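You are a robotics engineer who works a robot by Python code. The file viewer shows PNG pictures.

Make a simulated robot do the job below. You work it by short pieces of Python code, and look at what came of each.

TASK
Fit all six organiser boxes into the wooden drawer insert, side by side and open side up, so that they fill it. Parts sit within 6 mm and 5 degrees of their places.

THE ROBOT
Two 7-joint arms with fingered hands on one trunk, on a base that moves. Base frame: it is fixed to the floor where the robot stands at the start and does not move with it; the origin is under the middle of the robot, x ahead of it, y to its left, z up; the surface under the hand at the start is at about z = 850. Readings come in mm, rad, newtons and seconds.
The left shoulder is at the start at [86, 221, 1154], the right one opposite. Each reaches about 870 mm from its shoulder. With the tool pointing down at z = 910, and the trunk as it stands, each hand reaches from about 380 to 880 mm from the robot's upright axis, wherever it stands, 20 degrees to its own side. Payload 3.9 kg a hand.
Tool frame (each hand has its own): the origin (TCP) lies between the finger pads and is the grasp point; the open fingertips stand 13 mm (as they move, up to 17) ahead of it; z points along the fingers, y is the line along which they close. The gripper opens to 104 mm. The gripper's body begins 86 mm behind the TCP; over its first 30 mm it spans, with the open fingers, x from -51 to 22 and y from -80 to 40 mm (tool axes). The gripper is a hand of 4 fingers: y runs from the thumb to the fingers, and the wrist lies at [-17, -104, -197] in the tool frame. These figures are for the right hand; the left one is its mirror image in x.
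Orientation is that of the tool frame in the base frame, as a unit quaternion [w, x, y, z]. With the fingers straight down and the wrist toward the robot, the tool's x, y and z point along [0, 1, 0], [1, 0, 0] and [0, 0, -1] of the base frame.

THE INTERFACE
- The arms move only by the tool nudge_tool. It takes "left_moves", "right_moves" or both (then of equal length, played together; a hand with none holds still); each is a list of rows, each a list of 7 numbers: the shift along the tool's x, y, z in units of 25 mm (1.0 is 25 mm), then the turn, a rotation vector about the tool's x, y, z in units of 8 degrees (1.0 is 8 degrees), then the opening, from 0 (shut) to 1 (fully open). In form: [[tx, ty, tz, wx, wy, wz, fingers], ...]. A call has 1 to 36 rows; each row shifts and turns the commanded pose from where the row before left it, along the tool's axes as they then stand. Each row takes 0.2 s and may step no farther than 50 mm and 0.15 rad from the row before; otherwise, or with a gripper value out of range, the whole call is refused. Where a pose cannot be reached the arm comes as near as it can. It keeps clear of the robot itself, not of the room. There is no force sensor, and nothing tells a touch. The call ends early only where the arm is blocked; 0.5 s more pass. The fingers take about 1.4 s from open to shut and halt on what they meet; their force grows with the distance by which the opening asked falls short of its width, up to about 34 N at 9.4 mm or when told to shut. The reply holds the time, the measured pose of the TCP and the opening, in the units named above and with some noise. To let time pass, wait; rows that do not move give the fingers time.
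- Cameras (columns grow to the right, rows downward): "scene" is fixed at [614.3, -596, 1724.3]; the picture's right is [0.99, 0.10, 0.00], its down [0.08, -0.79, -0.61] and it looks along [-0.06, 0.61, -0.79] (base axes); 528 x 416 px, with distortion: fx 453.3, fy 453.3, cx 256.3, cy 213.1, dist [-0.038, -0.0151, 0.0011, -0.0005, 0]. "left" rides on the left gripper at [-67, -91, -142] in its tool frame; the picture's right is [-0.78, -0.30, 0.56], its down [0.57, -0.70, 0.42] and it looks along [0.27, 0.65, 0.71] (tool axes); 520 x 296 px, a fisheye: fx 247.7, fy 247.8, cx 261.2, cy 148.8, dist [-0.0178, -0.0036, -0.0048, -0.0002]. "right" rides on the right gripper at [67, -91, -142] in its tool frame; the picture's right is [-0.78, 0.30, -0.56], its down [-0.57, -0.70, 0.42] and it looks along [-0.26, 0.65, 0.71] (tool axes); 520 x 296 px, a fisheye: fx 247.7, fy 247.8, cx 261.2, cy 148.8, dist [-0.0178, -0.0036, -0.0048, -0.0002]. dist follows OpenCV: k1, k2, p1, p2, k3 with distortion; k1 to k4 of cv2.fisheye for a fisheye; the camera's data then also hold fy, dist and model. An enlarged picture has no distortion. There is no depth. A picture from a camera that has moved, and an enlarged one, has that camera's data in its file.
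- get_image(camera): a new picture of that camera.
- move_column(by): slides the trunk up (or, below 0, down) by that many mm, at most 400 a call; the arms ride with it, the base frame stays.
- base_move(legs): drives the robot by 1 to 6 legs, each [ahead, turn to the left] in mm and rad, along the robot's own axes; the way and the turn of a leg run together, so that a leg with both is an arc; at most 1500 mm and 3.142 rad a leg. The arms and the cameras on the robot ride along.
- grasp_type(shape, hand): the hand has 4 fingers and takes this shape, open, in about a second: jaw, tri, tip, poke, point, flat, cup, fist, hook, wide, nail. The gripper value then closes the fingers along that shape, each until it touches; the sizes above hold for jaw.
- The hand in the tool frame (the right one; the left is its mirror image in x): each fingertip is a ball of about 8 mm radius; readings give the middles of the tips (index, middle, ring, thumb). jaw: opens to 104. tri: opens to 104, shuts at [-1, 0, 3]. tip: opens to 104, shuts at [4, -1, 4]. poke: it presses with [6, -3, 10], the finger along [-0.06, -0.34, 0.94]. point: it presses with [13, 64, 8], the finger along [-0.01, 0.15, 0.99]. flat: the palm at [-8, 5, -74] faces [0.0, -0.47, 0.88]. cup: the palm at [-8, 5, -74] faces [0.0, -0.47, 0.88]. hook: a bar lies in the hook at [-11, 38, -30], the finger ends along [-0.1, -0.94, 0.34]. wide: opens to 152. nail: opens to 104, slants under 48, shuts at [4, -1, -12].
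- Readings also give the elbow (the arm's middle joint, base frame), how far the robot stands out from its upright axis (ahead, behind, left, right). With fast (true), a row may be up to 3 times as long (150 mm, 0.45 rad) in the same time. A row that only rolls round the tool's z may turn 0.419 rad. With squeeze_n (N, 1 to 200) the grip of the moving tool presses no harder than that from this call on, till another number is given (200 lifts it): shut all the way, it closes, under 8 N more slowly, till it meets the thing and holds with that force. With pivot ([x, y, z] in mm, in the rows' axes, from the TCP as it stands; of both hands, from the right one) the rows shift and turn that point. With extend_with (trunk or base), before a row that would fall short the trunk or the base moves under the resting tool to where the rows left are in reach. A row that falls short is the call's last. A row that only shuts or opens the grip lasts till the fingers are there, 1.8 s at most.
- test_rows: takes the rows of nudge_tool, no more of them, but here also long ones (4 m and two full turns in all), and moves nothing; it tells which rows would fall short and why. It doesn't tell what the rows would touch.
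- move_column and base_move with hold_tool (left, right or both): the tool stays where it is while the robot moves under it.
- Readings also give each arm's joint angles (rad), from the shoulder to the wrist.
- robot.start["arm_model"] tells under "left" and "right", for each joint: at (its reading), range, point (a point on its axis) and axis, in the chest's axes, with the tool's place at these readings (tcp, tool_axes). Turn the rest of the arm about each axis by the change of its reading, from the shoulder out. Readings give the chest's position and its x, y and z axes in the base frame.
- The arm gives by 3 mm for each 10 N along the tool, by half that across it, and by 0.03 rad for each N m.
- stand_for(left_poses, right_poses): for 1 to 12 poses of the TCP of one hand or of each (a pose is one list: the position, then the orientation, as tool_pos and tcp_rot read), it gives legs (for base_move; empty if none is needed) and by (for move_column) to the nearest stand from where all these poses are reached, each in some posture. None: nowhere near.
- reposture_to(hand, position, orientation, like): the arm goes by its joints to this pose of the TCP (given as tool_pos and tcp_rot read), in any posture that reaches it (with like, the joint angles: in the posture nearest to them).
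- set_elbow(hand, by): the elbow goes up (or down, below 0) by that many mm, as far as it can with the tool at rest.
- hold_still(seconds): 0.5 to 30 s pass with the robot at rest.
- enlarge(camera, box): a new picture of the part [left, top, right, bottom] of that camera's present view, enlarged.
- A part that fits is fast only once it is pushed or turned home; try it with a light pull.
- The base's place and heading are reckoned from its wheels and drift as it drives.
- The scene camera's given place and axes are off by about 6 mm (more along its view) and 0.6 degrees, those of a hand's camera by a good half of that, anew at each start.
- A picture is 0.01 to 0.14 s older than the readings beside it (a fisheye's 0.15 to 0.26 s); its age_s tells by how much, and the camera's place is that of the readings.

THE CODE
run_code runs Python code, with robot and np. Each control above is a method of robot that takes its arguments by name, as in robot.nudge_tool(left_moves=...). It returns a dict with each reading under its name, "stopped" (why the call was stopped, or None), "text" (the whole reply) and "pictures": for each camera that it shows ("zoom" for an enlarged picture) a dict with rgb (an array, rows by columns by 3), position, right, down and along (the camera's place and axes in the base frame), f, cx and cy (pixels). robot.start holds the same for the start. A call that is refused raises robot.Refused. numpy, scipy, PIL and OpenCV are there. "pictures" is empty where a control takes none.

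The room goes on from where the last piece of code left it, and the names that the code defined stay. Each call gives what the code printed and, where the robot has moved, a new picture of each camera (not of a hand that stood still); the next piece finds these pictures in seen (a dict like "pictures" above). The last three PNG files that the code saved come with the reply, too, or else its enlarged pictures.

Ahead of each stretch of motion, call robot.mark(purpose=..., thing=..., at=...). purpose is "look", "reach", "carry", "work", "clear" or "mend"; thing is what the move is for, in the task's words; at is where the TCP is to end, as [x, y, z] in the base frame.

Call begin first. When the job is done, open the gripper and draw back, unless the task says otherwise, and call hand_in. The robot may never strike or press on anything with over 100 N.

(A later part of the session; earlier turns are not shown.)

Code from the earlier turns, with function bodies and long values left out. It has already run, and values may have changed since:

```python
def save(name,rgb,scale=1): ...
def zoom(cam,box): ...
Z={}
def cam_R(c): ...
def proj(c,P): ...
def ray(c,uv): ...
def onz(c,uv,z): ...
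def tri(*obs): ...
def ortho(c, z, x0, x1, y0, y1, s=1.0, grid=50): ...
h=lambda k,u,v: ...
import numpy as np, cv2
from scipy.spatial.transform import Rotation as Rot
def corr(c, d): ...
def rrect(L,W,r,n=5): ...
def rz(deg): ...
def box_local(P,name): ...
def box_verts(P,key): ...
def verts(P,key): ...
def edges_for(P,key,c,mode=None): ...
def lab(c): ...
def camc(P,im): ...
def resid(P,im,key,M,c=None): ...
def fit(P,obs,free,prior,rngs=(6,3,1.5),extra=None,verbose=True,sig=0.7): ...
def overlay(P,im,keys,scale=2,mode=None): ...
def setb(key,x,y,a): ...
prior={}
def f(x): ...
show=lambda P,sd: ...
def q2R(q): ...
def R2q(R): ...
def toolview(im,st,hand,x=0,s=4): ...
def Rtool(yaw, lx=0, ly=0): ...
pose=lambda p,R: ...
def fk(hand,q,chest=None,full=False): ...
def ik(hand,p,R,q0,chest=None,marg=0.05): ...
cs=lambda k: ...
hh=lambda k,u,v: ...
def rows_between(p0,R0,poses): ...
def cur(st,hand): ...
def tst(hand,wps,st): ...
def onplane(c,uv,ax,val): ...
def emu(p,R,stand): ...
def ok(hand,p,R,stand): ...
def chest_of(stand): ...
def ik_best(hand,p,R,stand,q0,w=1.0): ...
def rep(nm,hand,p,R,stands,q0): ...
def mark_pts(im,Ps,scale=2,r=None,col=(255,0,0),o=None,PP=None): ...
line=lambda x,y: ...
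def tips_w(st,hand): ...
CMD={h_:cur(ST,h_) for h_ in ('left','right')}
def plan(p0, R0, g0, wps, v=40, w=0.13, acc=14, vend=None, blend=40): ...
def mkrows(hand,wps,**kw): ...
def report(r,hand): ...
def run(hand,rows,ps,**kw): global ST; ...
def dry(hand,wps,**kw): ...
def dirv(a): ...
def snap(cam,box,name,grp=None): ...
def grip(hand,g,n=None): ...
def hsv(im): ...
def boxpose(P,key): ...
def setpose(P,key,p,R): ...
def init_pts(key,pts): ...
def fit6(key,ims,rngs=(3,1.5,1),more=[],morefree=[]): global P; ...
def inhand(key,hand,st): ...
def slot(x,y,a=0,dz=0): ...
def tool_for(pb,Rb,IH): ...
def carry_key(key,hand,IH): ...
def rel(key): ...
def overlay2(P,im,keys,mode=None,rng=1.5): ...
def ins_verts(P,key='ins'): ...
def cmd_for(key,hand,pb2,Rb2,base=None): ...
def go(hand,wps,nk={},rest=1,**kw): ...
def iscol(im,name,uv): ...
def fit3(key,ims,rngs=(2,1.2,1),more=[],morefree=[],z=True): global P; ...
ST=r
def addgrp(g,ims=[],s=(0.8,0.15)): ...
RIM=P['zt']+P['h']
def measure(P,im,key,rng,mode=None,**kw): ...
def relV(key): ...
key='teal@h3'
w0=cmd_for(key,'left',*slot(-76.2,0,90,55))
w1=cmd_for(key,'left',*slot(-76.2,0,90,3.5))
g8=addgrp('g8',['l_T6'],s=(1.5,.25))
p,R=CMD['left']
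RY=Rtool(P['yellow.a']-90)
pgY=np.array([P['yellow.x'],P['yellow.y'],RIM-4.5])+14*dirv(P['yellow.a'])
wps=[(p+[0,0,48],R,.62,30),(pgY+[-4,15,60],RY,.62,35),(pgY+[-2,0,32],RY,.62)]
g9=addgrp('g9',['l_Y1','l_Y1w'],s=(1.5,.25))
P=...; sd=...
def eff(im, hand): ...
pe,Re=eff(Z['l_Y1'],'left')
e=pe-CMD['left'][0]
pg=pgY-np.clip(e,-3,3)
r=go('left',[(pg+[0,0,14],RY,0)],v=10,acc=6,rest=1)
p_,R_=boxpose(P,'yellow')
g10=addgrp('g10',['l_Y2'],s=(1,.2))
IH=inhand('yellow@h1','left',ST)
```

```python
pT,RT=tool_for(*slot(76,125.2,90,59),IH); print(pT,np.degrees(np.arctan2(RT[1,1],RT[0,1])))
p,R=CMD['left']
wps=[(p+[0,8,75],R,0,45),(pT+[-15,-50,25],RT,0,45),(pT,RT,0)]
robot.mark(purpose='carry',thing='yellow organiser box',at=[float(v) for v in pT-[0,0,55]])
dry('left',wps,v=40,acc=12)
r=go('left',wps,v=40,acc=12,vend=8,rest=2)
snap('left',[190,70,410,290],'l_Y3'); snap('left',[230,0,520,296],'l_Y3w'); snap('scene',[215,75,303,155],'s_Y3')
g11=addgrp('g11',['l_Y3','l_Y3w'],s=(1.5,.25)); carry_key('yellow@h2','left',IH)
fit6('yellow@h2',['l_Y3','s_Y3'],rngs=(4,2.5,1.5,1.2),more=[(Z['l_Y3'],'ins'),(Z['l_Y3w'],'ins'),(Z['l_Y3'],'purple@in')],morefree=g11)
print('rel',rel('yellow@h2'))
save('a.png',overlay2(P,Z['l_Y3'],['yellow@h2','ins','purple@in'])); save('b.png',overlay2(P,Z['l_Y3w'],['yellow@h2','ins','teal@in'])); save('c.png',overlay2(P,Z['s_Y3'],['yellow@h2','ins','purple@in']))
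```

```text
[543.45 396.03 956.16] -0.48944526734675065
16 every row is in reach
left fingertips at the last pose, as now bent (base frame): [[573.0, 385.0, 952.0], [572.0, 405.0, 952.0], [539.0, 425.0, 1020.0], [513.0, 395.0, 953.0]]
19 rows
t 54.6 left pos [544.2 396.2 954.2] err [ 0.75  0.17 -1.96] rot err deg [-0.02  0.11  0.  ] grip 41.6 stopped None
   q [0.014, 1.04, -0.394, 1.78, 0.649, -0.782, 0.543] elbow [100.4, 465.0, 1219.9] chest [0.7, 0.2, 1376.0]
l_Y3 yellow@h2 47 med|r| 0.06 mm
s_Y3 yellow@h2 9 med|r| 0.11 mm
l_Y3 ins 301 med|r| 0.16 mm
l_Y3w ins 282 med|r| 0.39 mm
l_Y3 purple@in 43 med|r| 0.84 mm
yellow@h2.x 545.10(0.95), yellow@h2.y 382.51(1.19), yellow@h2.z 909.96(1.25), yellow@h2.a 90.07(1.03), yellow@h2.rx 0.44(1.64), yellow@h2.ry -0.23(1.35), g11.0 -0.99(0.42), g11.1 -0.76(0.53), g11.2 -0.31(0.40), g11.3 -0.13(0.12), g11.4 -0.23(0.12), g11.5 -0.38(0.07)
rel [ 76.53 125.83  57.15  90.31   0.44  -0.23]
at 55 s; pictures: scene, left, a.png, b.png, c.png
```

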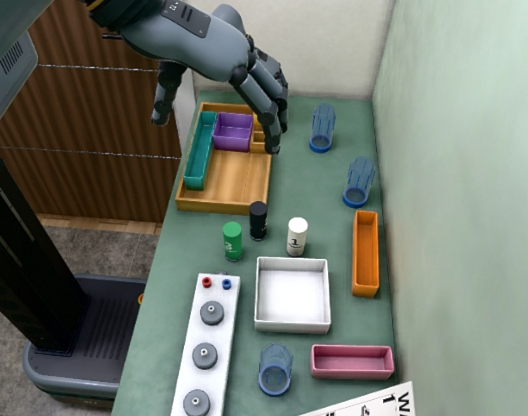

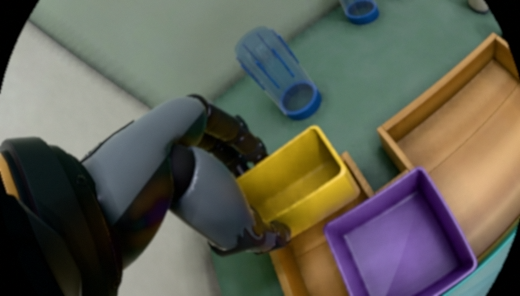

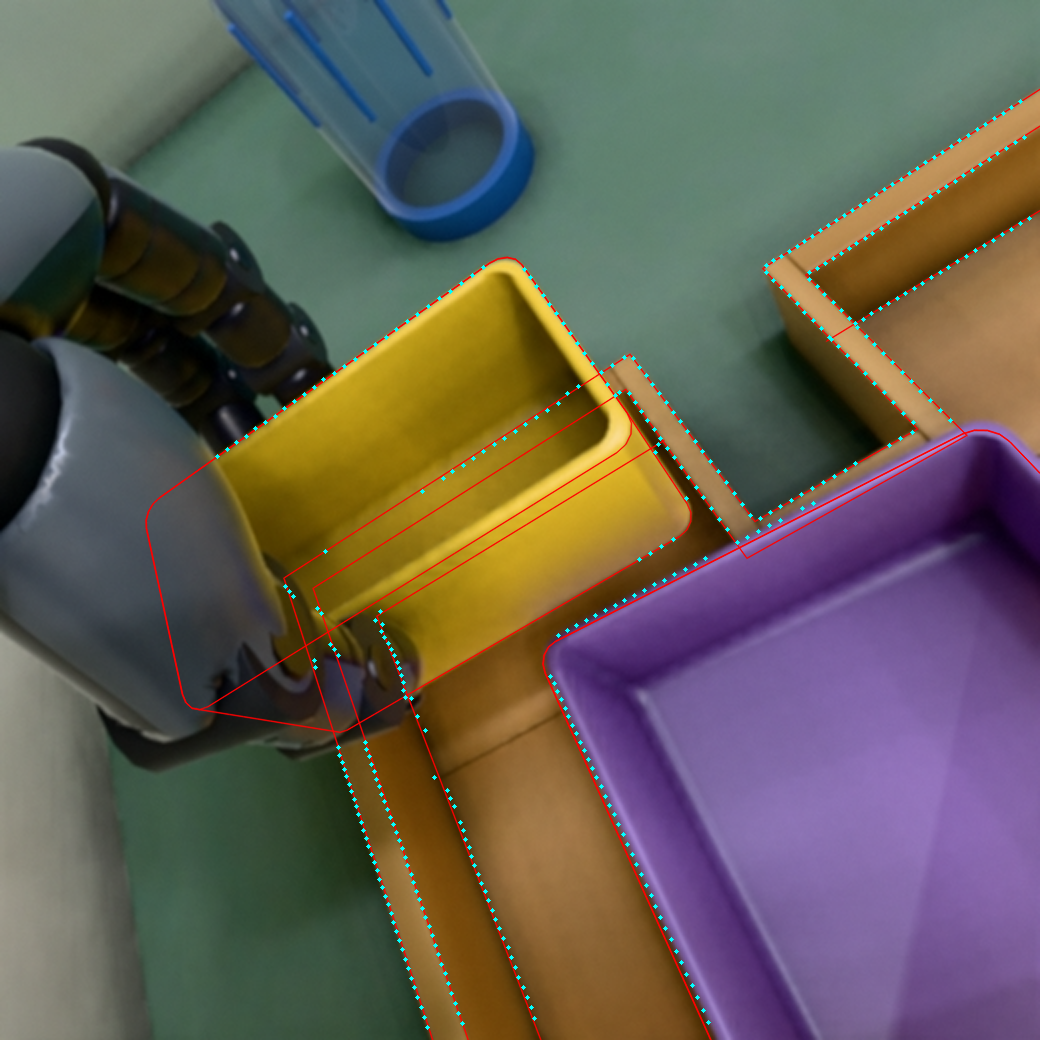

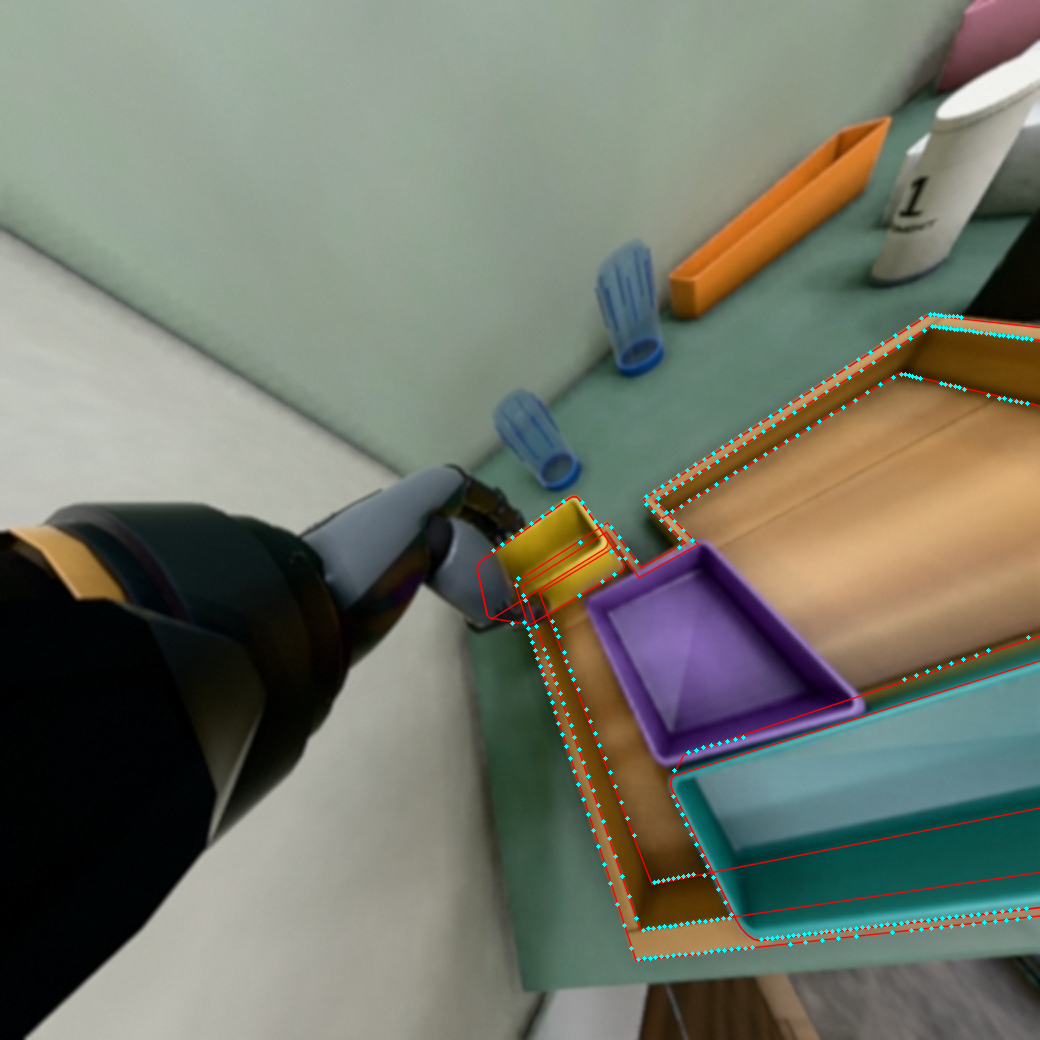

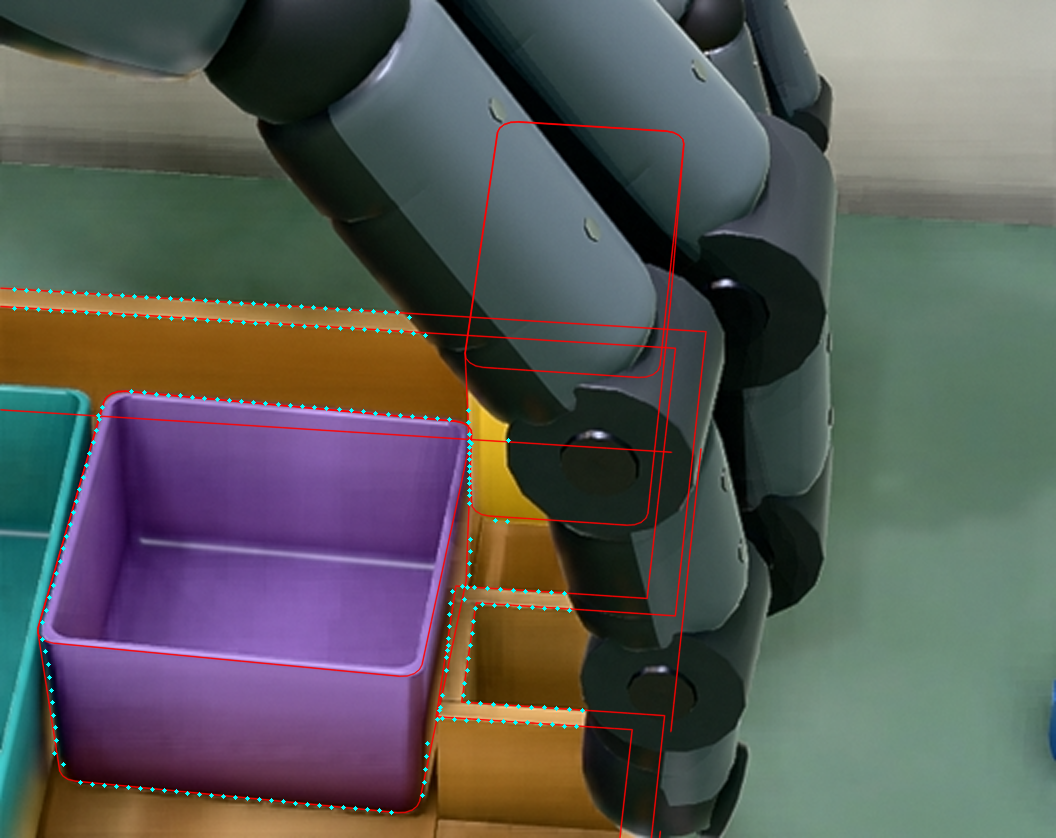

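```python
def cam_rel(key,im):
    c=camc(P,Z[im]); pb,Rb=boxpose(P,key); M=cam_R(c); return M@(pb-c['position']),M@Rb
def from_cam(key,im,CR):
    c=camc(P,Z[im]); M=cam_R(c); setpose(P,key,c['position']+M.T@CR[0],M.T@CR[1])
for k in ('purple@in','teal@in'): P[k+'.z']=P['zt']+P['ft']
Z['l_Y3']['loose']=False
inb=lambda k:[k+'.'+s for s in ('x','y','a','z')]
P,sd=fit(P,[(Z['l_Y3'],'ins'),(Z['l_Y3w'],'ins'),(Z['l_Y3'],'purple@in'),(Z['l_Y3w'],'purple@in'),(Z['s_Y3'],'purple@in'),(Z['s_I1'],'purple@in'),(Z['s_I1'],'teal@in'),(Z['s_Y3'],'teal@in'),(Z['l_Y3w'],'teal@in')],
         g11+inb('purple@in')+inb('teal@in'),prior,rngs=(2.5,1.5,1.2)); show(P,sd)
print('U',rel('purple@in'),'T',rel('teal@in'))
print('fit',rel('yellow@h2'))
from_cam('yellow@h2','l_Y3',cam_rel('yellow@h1','l_Y2')); print('carried',rel('yellow@h2'))
save('a.png',overlay2(P,Z['l_Y3'],['yellow@h2','ins','purple@in'])); save('c.png',overlay2(P,Z['s_Y3'],['yellow@h2','purple@in','teal@in']))
```

```text
l_Y3 ins 299 med|r| 0.14 mm
l_Y3w ins 282 med|r| 0.37 mm
l_Y3 purple@in 81 med|r| 0.03 mm
l_Y3w purple@in 56 med|r| 0.34 mm
s_Y3 purple@in 107 med|r| 0.11 mm
s_I1 purple@in 63 med|r| 0.31 mm
s_I1 teal@in 72 med|r| 0.19 mm
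s_Y3 teal@in 25 med|r| 0.30 mm
l_Y3w teal@in 69 med|r| 0.06 mm
g11.0 -0.89(0.37), g11.1 -0.95(0.47), g11.2 -0.26(0.35), g11.3 -0.17(0.11), g11.4 -0.24(0.10), g11.5 -0.38(0.06), purple@in.x 468.36(0.13), purple@in.y 330.94(0.18), purple@in.a -2.28(0.17), purple@in.z 854.19(0.23), teal@in.x 392.38(0.28), teal@in.y 258.04(0.69), teal@in.a 89.83(0.11), teal@in.z 854.00(0.74)
U [ 0.01 73.94  1.38 -2.05  0.    0.  ] T [-75.68   0.74   1.19  90.06   0.     0.  ]
fit [ 76.53 125.83  57.15  90.31   0.44  -0.23]
carried [ 76.38 125.46  57.69  90.58   0.18   0.08]
at 55 s; pictures: a.png, c.png
```

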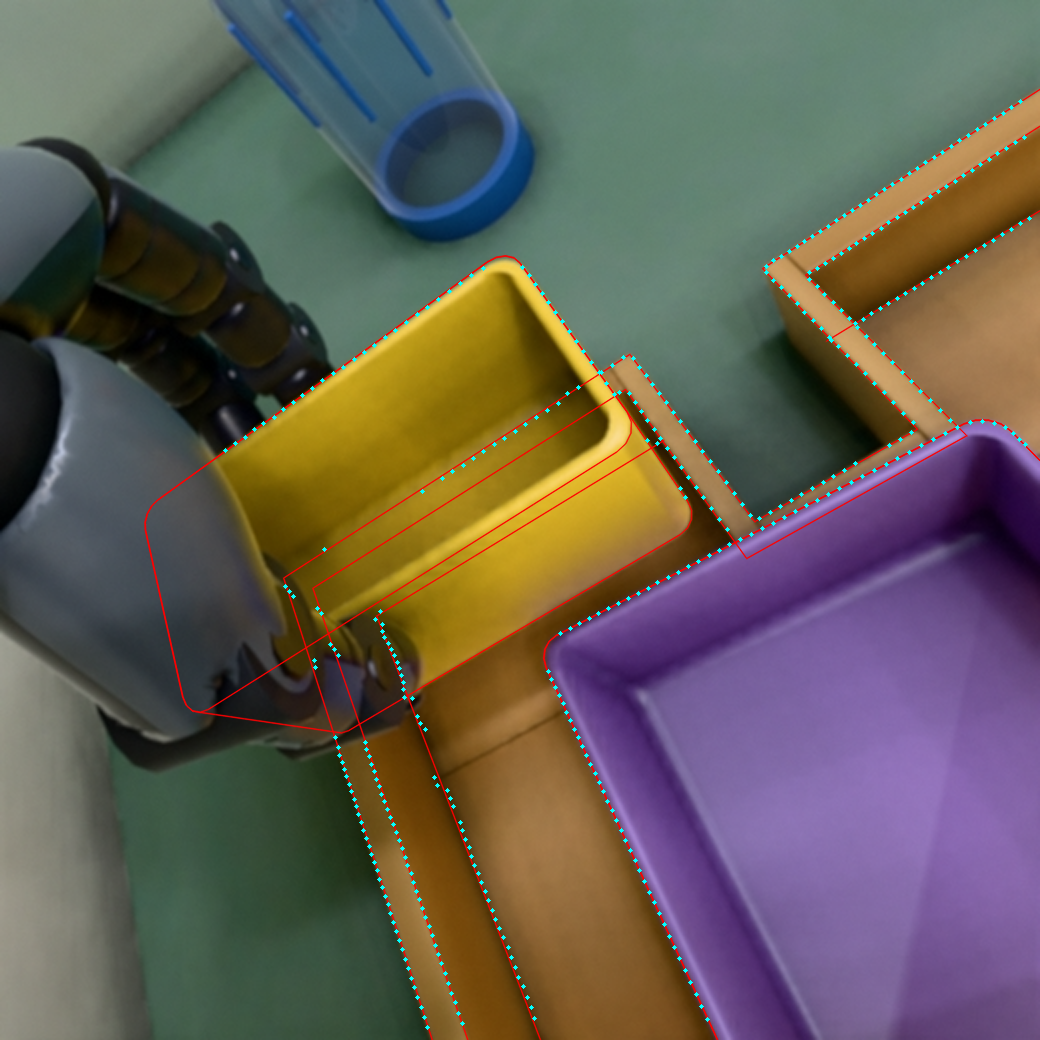

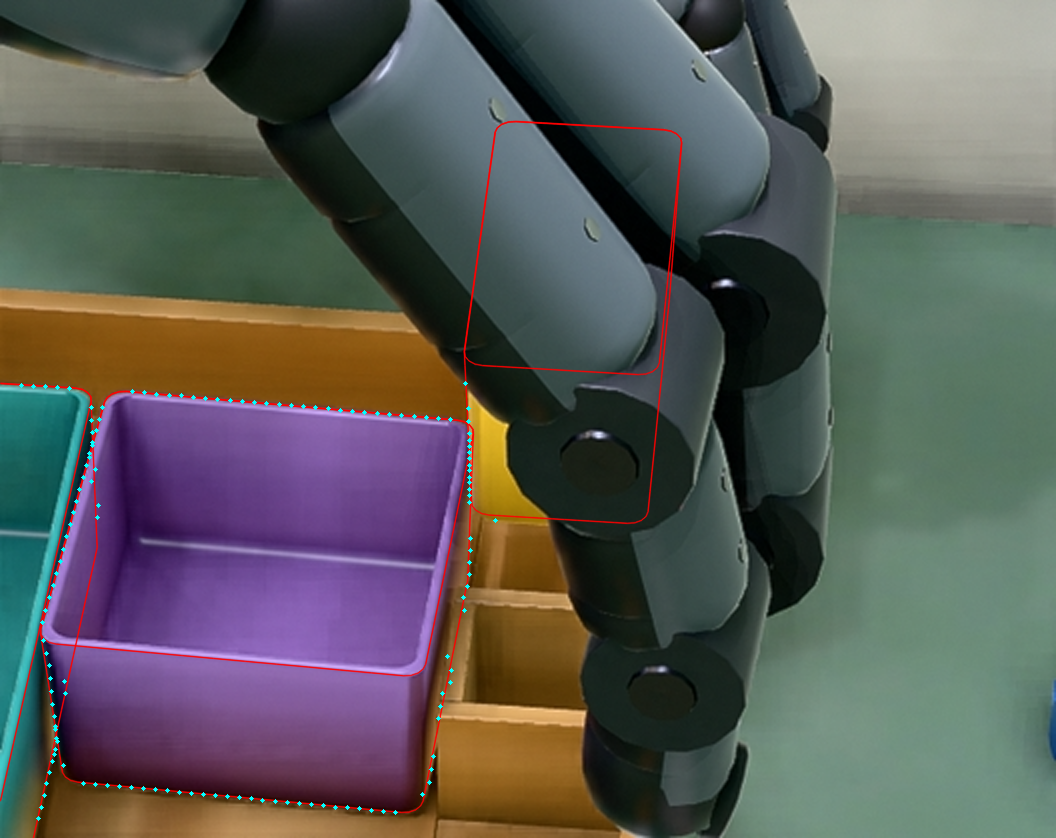

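```python
key='yellow@h2'
w0=cmd_for(key,'left',*slot(76.1,125.2,90.1,52)); w1=cmd_for(key,'left',*slot(76.2,125.2,90.1,4.4))
robot.mark(purpose='carry',thing='yellow organiser box',at=[float(v) for v in w1[0]])
CR=cam_rel(key,'l_Y3')
r=go('left',[(*w0,0,2),(*w1,0)],v=10,acc=5,vend=4,rest=2)
snap('left',[190,70,410,290],'l_Y4'); snap('left',[230,0,520,296],'l_Y4w')
g12=addgrp('g12',['l_Y4','l_Y4w'],s=(1.5,.25))
P,sd=fit(P,[(Z['l_Y4'],'ins'),(Z['l_Y4w'],'ins'),(Z['l_Y4'],'purple@in')],g12,prior,rngs=(3,1.5,1.2)); show(P,sd)
from_cam('yellow@h3','l_Y4',CR); print('rel',rel('yellow@h3'))
save('a.png',overlay2(P,Z['l_Y4'],['yellow@h3','ins','purple@in']))
p,R=CMD['left']
park=[(p+[0,0,52],R,.62,30),(np.array([400,320,955.]),Rtool(0),.5,50),(np.array([300,278,935.]),Rtool(0),.45,30),(np.array([265,270,890.]),Rtool(0),.45)]
dry('left',park)
```

```text
10 rows
t 56.7 left pos [545.7 393.6 914.7] err [ 2.47 -2.12 11.82] rot err deg [ 0.62 -1.43 -0.  ] grip 44.2 stopped None
   q [0.024, 0.951, -0.44, 1.665, 0.56, -0.686, 0.52] elbow [103.5, 452.8, 1198.6] chest [-4.2, -1.7, 1376.1]
l_Y4 ins 281 med|r| 0.12 mm
l_Y4w ins 220 med|r| 0.35 mm
l_Y4 purple@in 93 med|r| 0.06 mm
g12.0 -0.98(0.30), g12.1 -0.43(0.38), g12.2 -0.05(0.26), g12.3 0.26(0.12), g12.4 0.11(0.10), g12.5 0.01(0.05)
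rel [ 78.85 125.13  18.12  89.53  -1.51  -0.48]
12 every row is in reach
left fingertips at the last pose, as now bent (base frame): [[293.0, 259.0, 887.0], [293.0, 279.0, 887.0], [261.0, 298.0, 955.0], [232.0, 268.0, 887.0]]
at 57 s; pictures: scene, right, left, a.png
```

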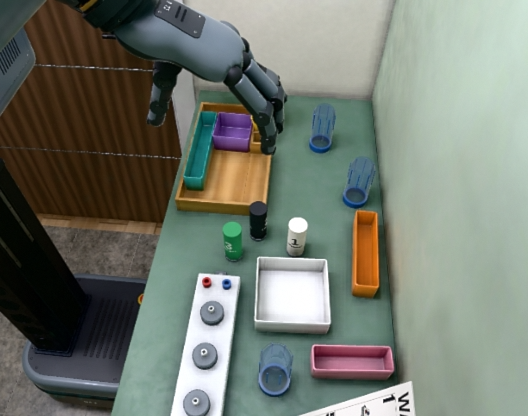

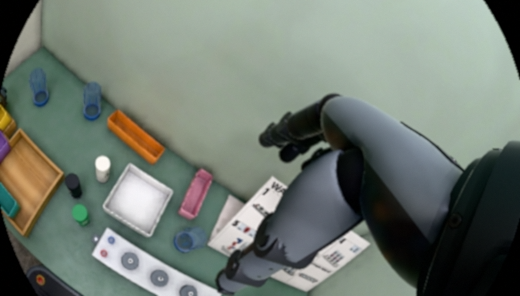

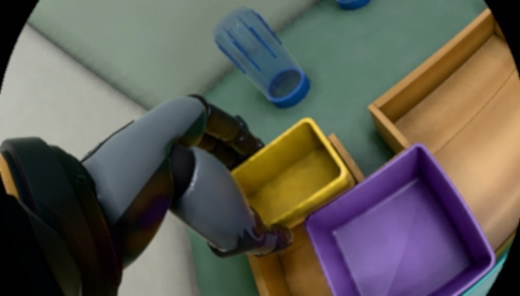

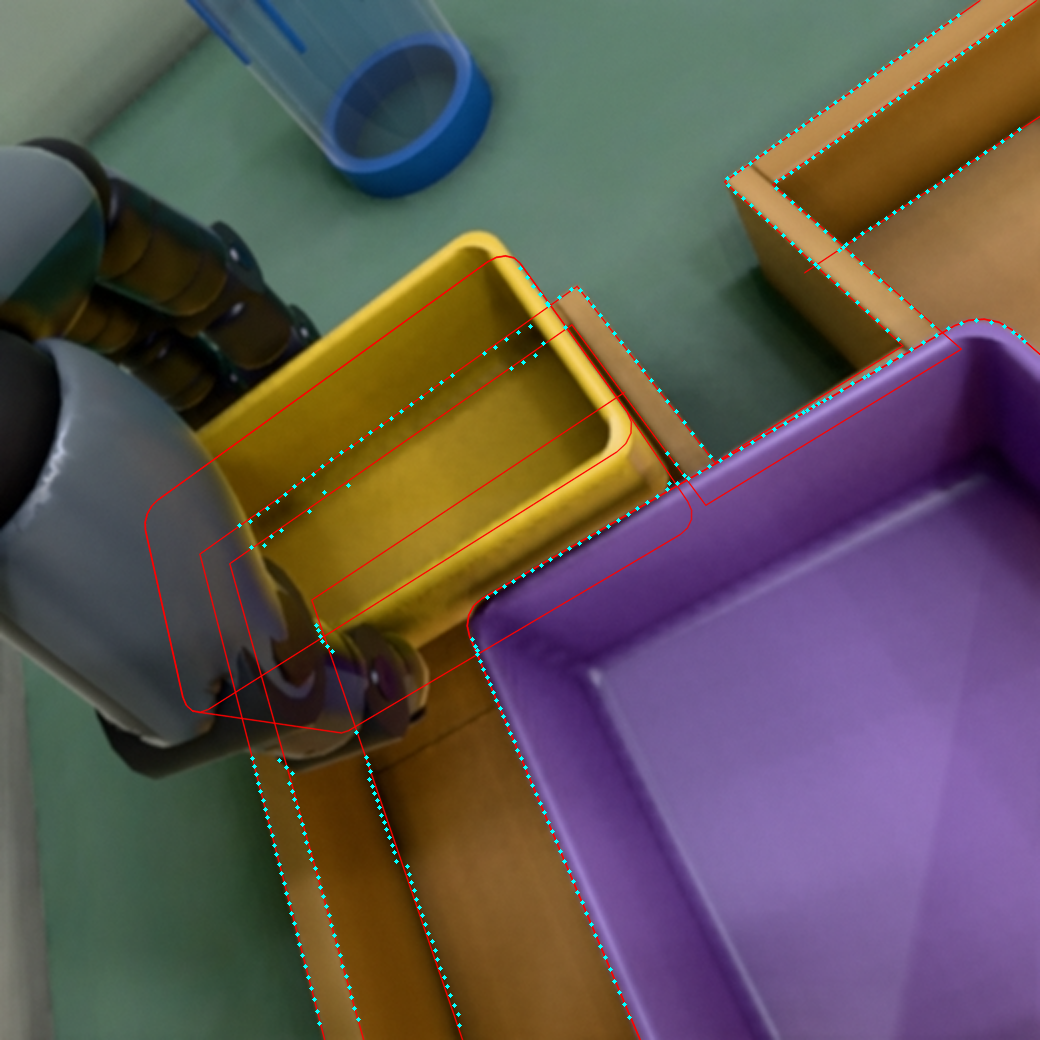

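```python
snap('scene',[215,75,303,155],'s_Y4'); snap('right',[0,95,40,150],'r_Y4'); snap('left',[220,100,370,250],'l_Y4b','g12')
print(Z['r_Y4']['f'])
pb,Rb=boxpose(P,'yellow@h3'); setpose(P,'yellow@h4',pb+[6,0,10],Rb@Rot.from_rotvec([np.radians(-14),0,0]).as_matrix())
try:
    init_pts('yellow@h4',[('l_Y4',12,(238,115)),('l_Y4',7,(315,218)),('l_Y4',27,(324,238))])
except Exception as e: print(e)
print(rel('yellow@h4'))
save('a.png',Z['l_Y4b']['rgb'],2); save('b.png',overlay(P,Z['s_Y4'],['ins'])); save('c.png',Z['r_Y4']['rgb'],2)
print(ST['left_fingertips'])
```

```text
713.9
init [555.28 383.88 883.63  90.61 -16.02  -1.98] 1.1789325071731582e-10
[ 86.71 127.25  30.82  90.85 -16.02  -1.98]
[[-9.0, 27.0, 3.3], [10.7, 26.1, 2.9], [30.7, -4.2, -65.1], [-0.5, -34.3, 2.9]]
at 57 s; pictures: a.png, b.png, c.png
```

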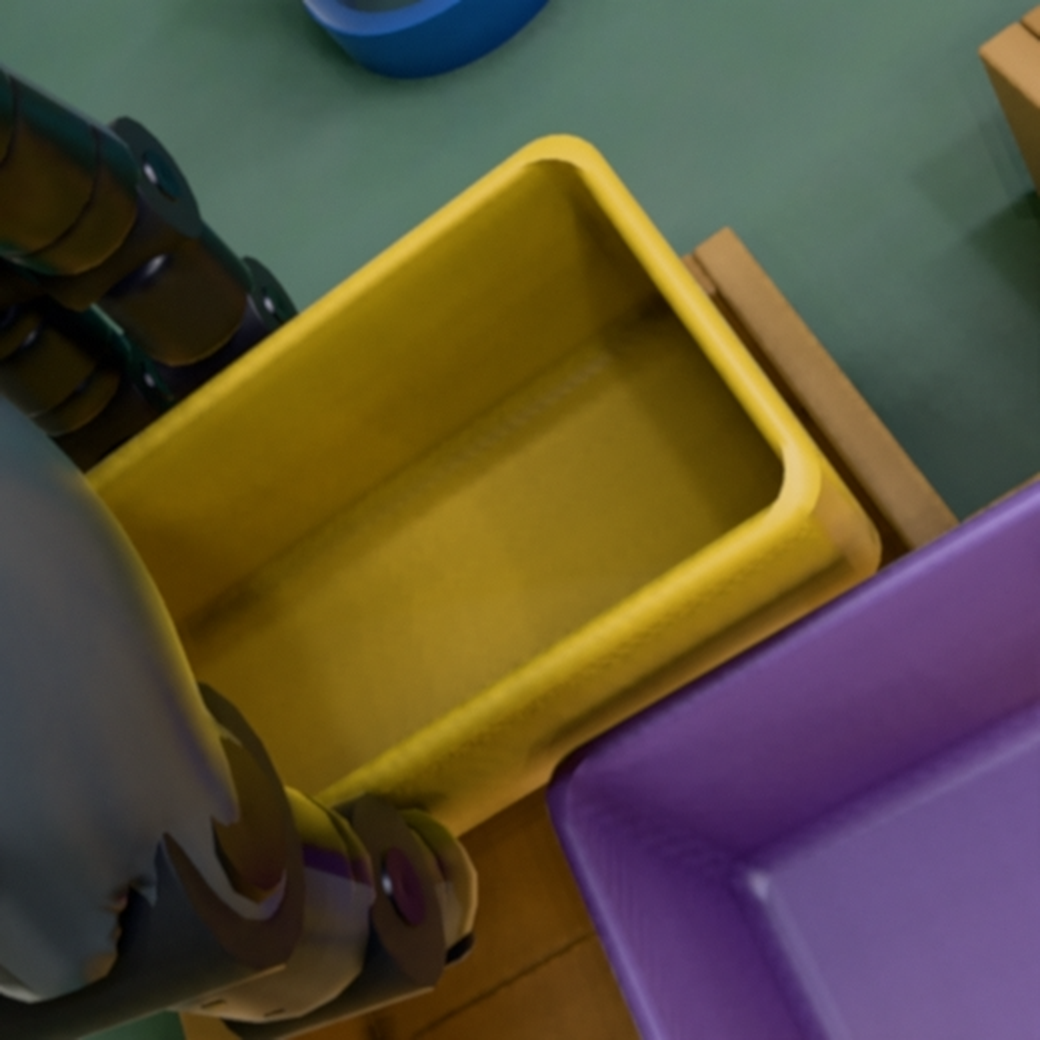

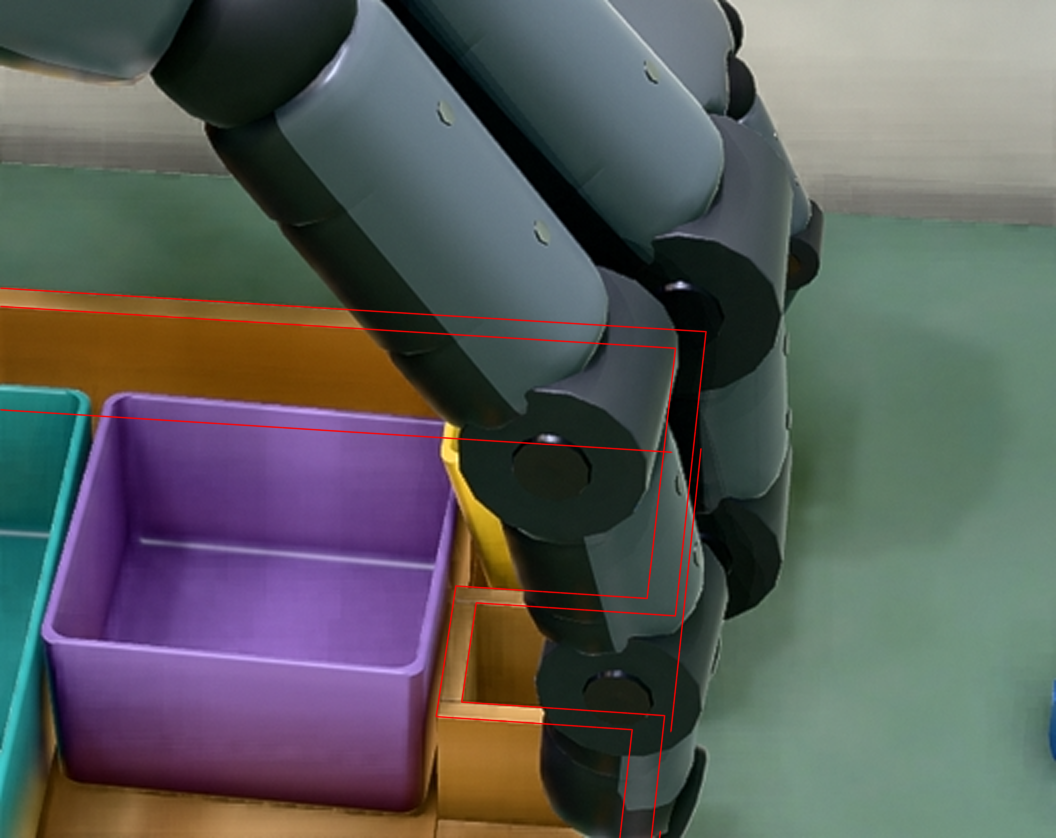

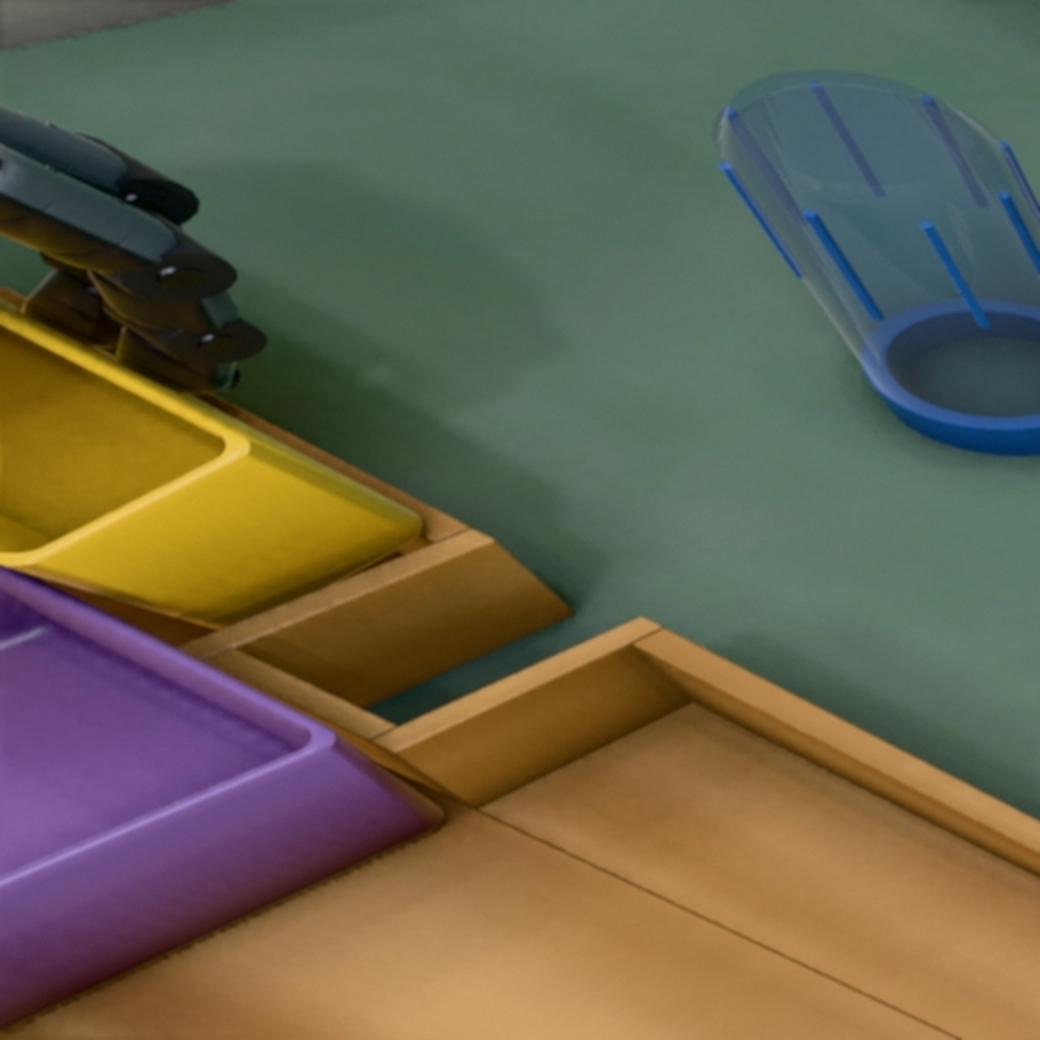

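```python
gr=addgrp('gr4',['r_Y4'],s=(1.5,.3))
P,sd=fit(P,[(Z['r_Y4'],'ins'),(Z['r_Y4'],'purple@in')],gr,prior,rngs=(8,4,2,1.2)); show(P,sd)
init_pts('yellow@h4',[('l_Y4',12,(238,115)),('l_Y4',7,(315,218)),('l_Y4',27,(324,238)),('r_Y4',12,(123,224)),('r_Y4',32,(211,260)),('r_Y4',27,(108,313))])
fit6('yellow@h4',['l_Y4b','r_Y4','s_Y4'],rngs=(2,1.2,1))
print(rel('yellow@h4')); print(relV('yellow@h4')[[2,7,12,17,22,27,32,37]])
pb,Rb=boxpose(P,'yellow@h4'); print('tips in box',(tips_w(ST,'left')-pb)@Rb)
save('a.png',overlay2(P,Z['l_Y4b'],['yellow@h4','ins'])); save('c.png',overlay2(P,Z['r_Y4'],['yellow@h4','ins']))
```

```text
r_Y4 ins 282 med|r| 0.18 mm
r_Y4 purple@in 78 med|r| 0.12 mm
gr4.0 0.46(1.31), gr4.1 0.18(1.33), gr4.2 -0.49(1.33), gr4.3 0.16(0.10), gr4.4 -0.05(0.10), gr4.5 0.11(0.08)
init [551.87 383.01 889.03  88.54 -14.18  -1.96] 4.828864562098005
l_Y4b yellow@h4 103 med|r| 0.06 mm
r_Y4 yellow@h4 16 med|r| 0.22 mm
s_Y4 yellow@h4 10 med|r| 0.13 mm
yellow@h4.x 552.31(0.25), yellow@h4.y 381.05(0.52), yellow@h4.z 885.78(0.39), yellow@h4.a 88.95(0.35), yellow@h4.rx -15.50(0.35), yellow@h4.ry 0.22(0.54)
[ 83.75 124.4   32.97  89.19 -15.5    0.22]
[[ 48.79 173.03  75.57]
 [ 47.39  77.14  75.93]
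 [ 91.59  76.54  88.19]
 [ 92.99 172.42  87.83]
 [ 63.54 171.07  28.16]
 [ 62.18  78.31  28.51]
 [103.36  77.75  39.94]
 [104.72 170.5   39.59]]
tips in box [[  3.38 -26.51  19.86]
 [ 23.08 -25.74  20.6 ]
 [ 42.56 -13.05  94.1 ]
 [ 11.78  32.82  35.35]]
at 57 s; pictures: a.png, c.png
```

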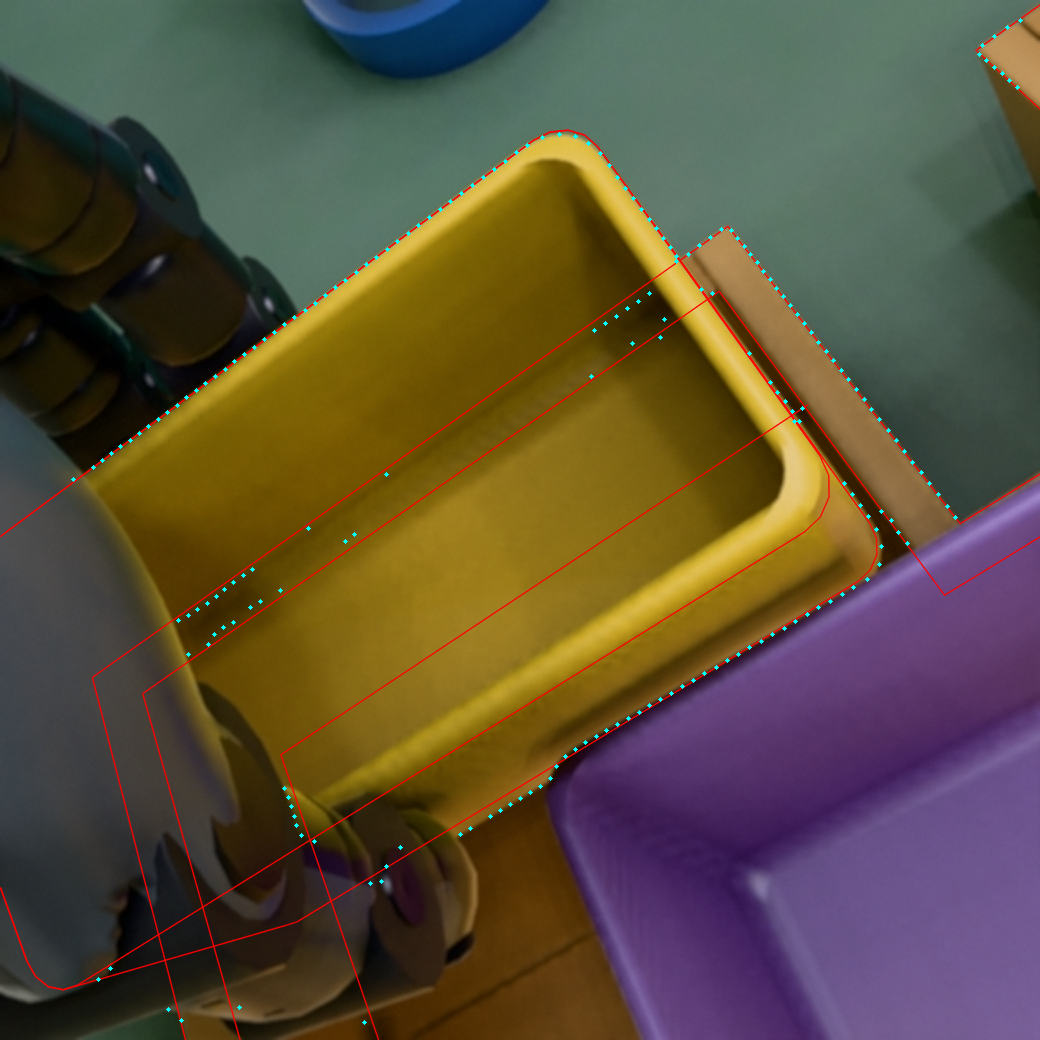

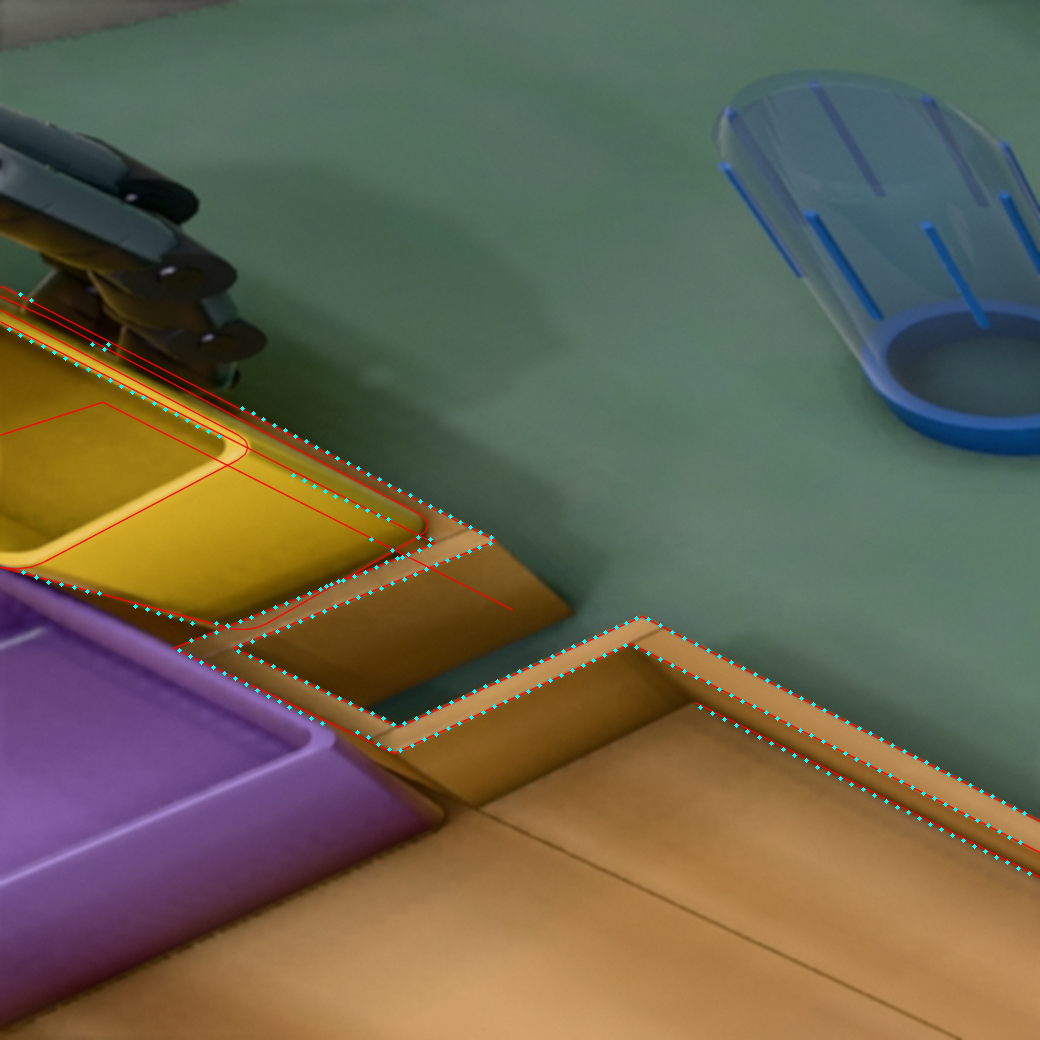

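```python
p,R=CMD['left']
robot.mark(purpose='mend',thing='yellow organiser box',at=[float(v) for v in p+[0,0,24]])
CR=cam_rel('yellow@h4','l_Y4b')
r=go('left',[(p+[0,0,24],R,0)],v=10,acc=6,rest=2); print(r['left_fingertips'])
snap('left',[190,70,410,290],'l_Y5'); snap('left',[230,0,520,296],'l_Y5w'); snap('left',[220,100,370,250],'l_Y5b'); snap('right',[0,90,40,145],'r_Y5'); snap('scene',[215,75,303,155],'s_Y5')
g13=addgrp('g13',['l_Y5','l_Y5w','l_Y5b'],s=(1.5,.25)); gr=addgrp('gr5',['r_Y5'],s=(1.5,.3))
def hide(im,keys,grow=4):
    m=np.zeros(im['rgb'].shape[:2],np.uint8); c=camc(P,im)
    for k in keys: cv2.fillConvexPoly(m,cv2.convexHull(np.clip(proj(c,verts(P,k)),-3000,3000).astype(np.int32)),1)
    im['occ']=cv2.dilate(m,np.ones((2*grow+1,2*grow+1),np.uint8))
if 'measure1' not in globals(): measure1=measure
def measure(P,im,key,rng,mode=None,**kw):
    M=measure1(P,im,key,rng,mode,**kw)
    if len(M) and 'occ' in im and '@h' not in key:
        M=M[im['occ'][M[:,4].round().astype(int),M[:,3].round().astype(int)]==0]
    return M
from_cam('yellow@h5','l_Y5',CR)
for k in ('l_Y5','l_Y5w','r_Y5'): hide(Z[k],['yellow@h5'])
P,sd=fit(P,[(Z['l_Y5'],'ins'),(Z['l_Y5w'],'ins'),(Z['l_Y5'],'purple@in'),(Z['r_Y5'],'ins'),(Z['r_Y5'],'purple@in')],g13+gr,prior,rngs=(8,4,2,1.2)); show(P,sd)
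from_cam('yellow@h5','l_Y5',CR); print('carried',rel('yellow@h5'))
fit6('yellow@h5',['l_Y5b','r_Y5','s_Y5'],rngs=(3,2,1.2,1)); print(rel('yellow@h5'))
save('a.png',overlay2(P,Z['l_Y5b'],['yellow@h5','ins'])); save('b.png',overlay2(P,Z['r_Y5'],['yellow@h5','ins'])); save('c.png',overlay2(P,Z['s_Y5'],['yellow@h5','purple@in']))
```

```text
6 rows
t 58.1 left pos [544.6 393.8 926.5] err [ 1.37 -1.92 -0.38] rot err deg [-0.26 -0.04  0.15] grip 42.9 stopped None
   q [0.017, 0.986, -0.424, 1.716, 0.604, -0.73, 0.525] elbow [101.0, 455.1, 1206.9] chest [0.6, 0.0, 1375.9]
[[-9.6, 27.9, 3.4], [10.8, 27.9, 3.8], [30.7, -4.2, -65.1], [0.6, -33.0, 3.0]]
l_Y5 ins 243 med|r| 0.12 mm
l_Y5w ins 262 med|r| 0.34 mm
l_Y5 purple@in 92 med|r| 0.06 mm
r_Y5 ins 58 med|r| 0.23 mm
r_Y5 purple@in 7 med|r| 0.50 mm
g13.0 -0.95(0.31), g13.1 -0.56(0.31), g13.2 0.16(0.27), g13.3 0.00(0.08), g13.4 -0.00(0.10), g13.5 -0.03(0.05), gr5.0 0.06(1.47), gr5.1 -0.13(1.41), gr5.2 -0.02(1.43), gr5.3 0.05(0.25), gr5.4 0.00(0.11), gr5.5 0.07(0.17)
carried [ 80.84 123.15  44.14  89.48 -14.03   0.74]
l_Y5b yellow@h5 103 med|r| 0.02 mm
r_Y5 yellow@h5 21 med|r| 0.77 mm
s_Y5 yellow@h5 13 med|r| 0.15 mm
yellow@h5.x 548.06(0.21), yellow@h5.y 380.91(0.44), yellow@h5.z 895.36(0.40), yellow@h5.a 89.58(0.31), yellow@h5.rx -10.16(0.33), yellow@h5.ry -0.60(0.49)
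[ 79.5  124.24  42.55  89.81 -10.16  -0.6 ]
at 58 s; pictures: scene, right, left, a.png, b.png, c.png
```

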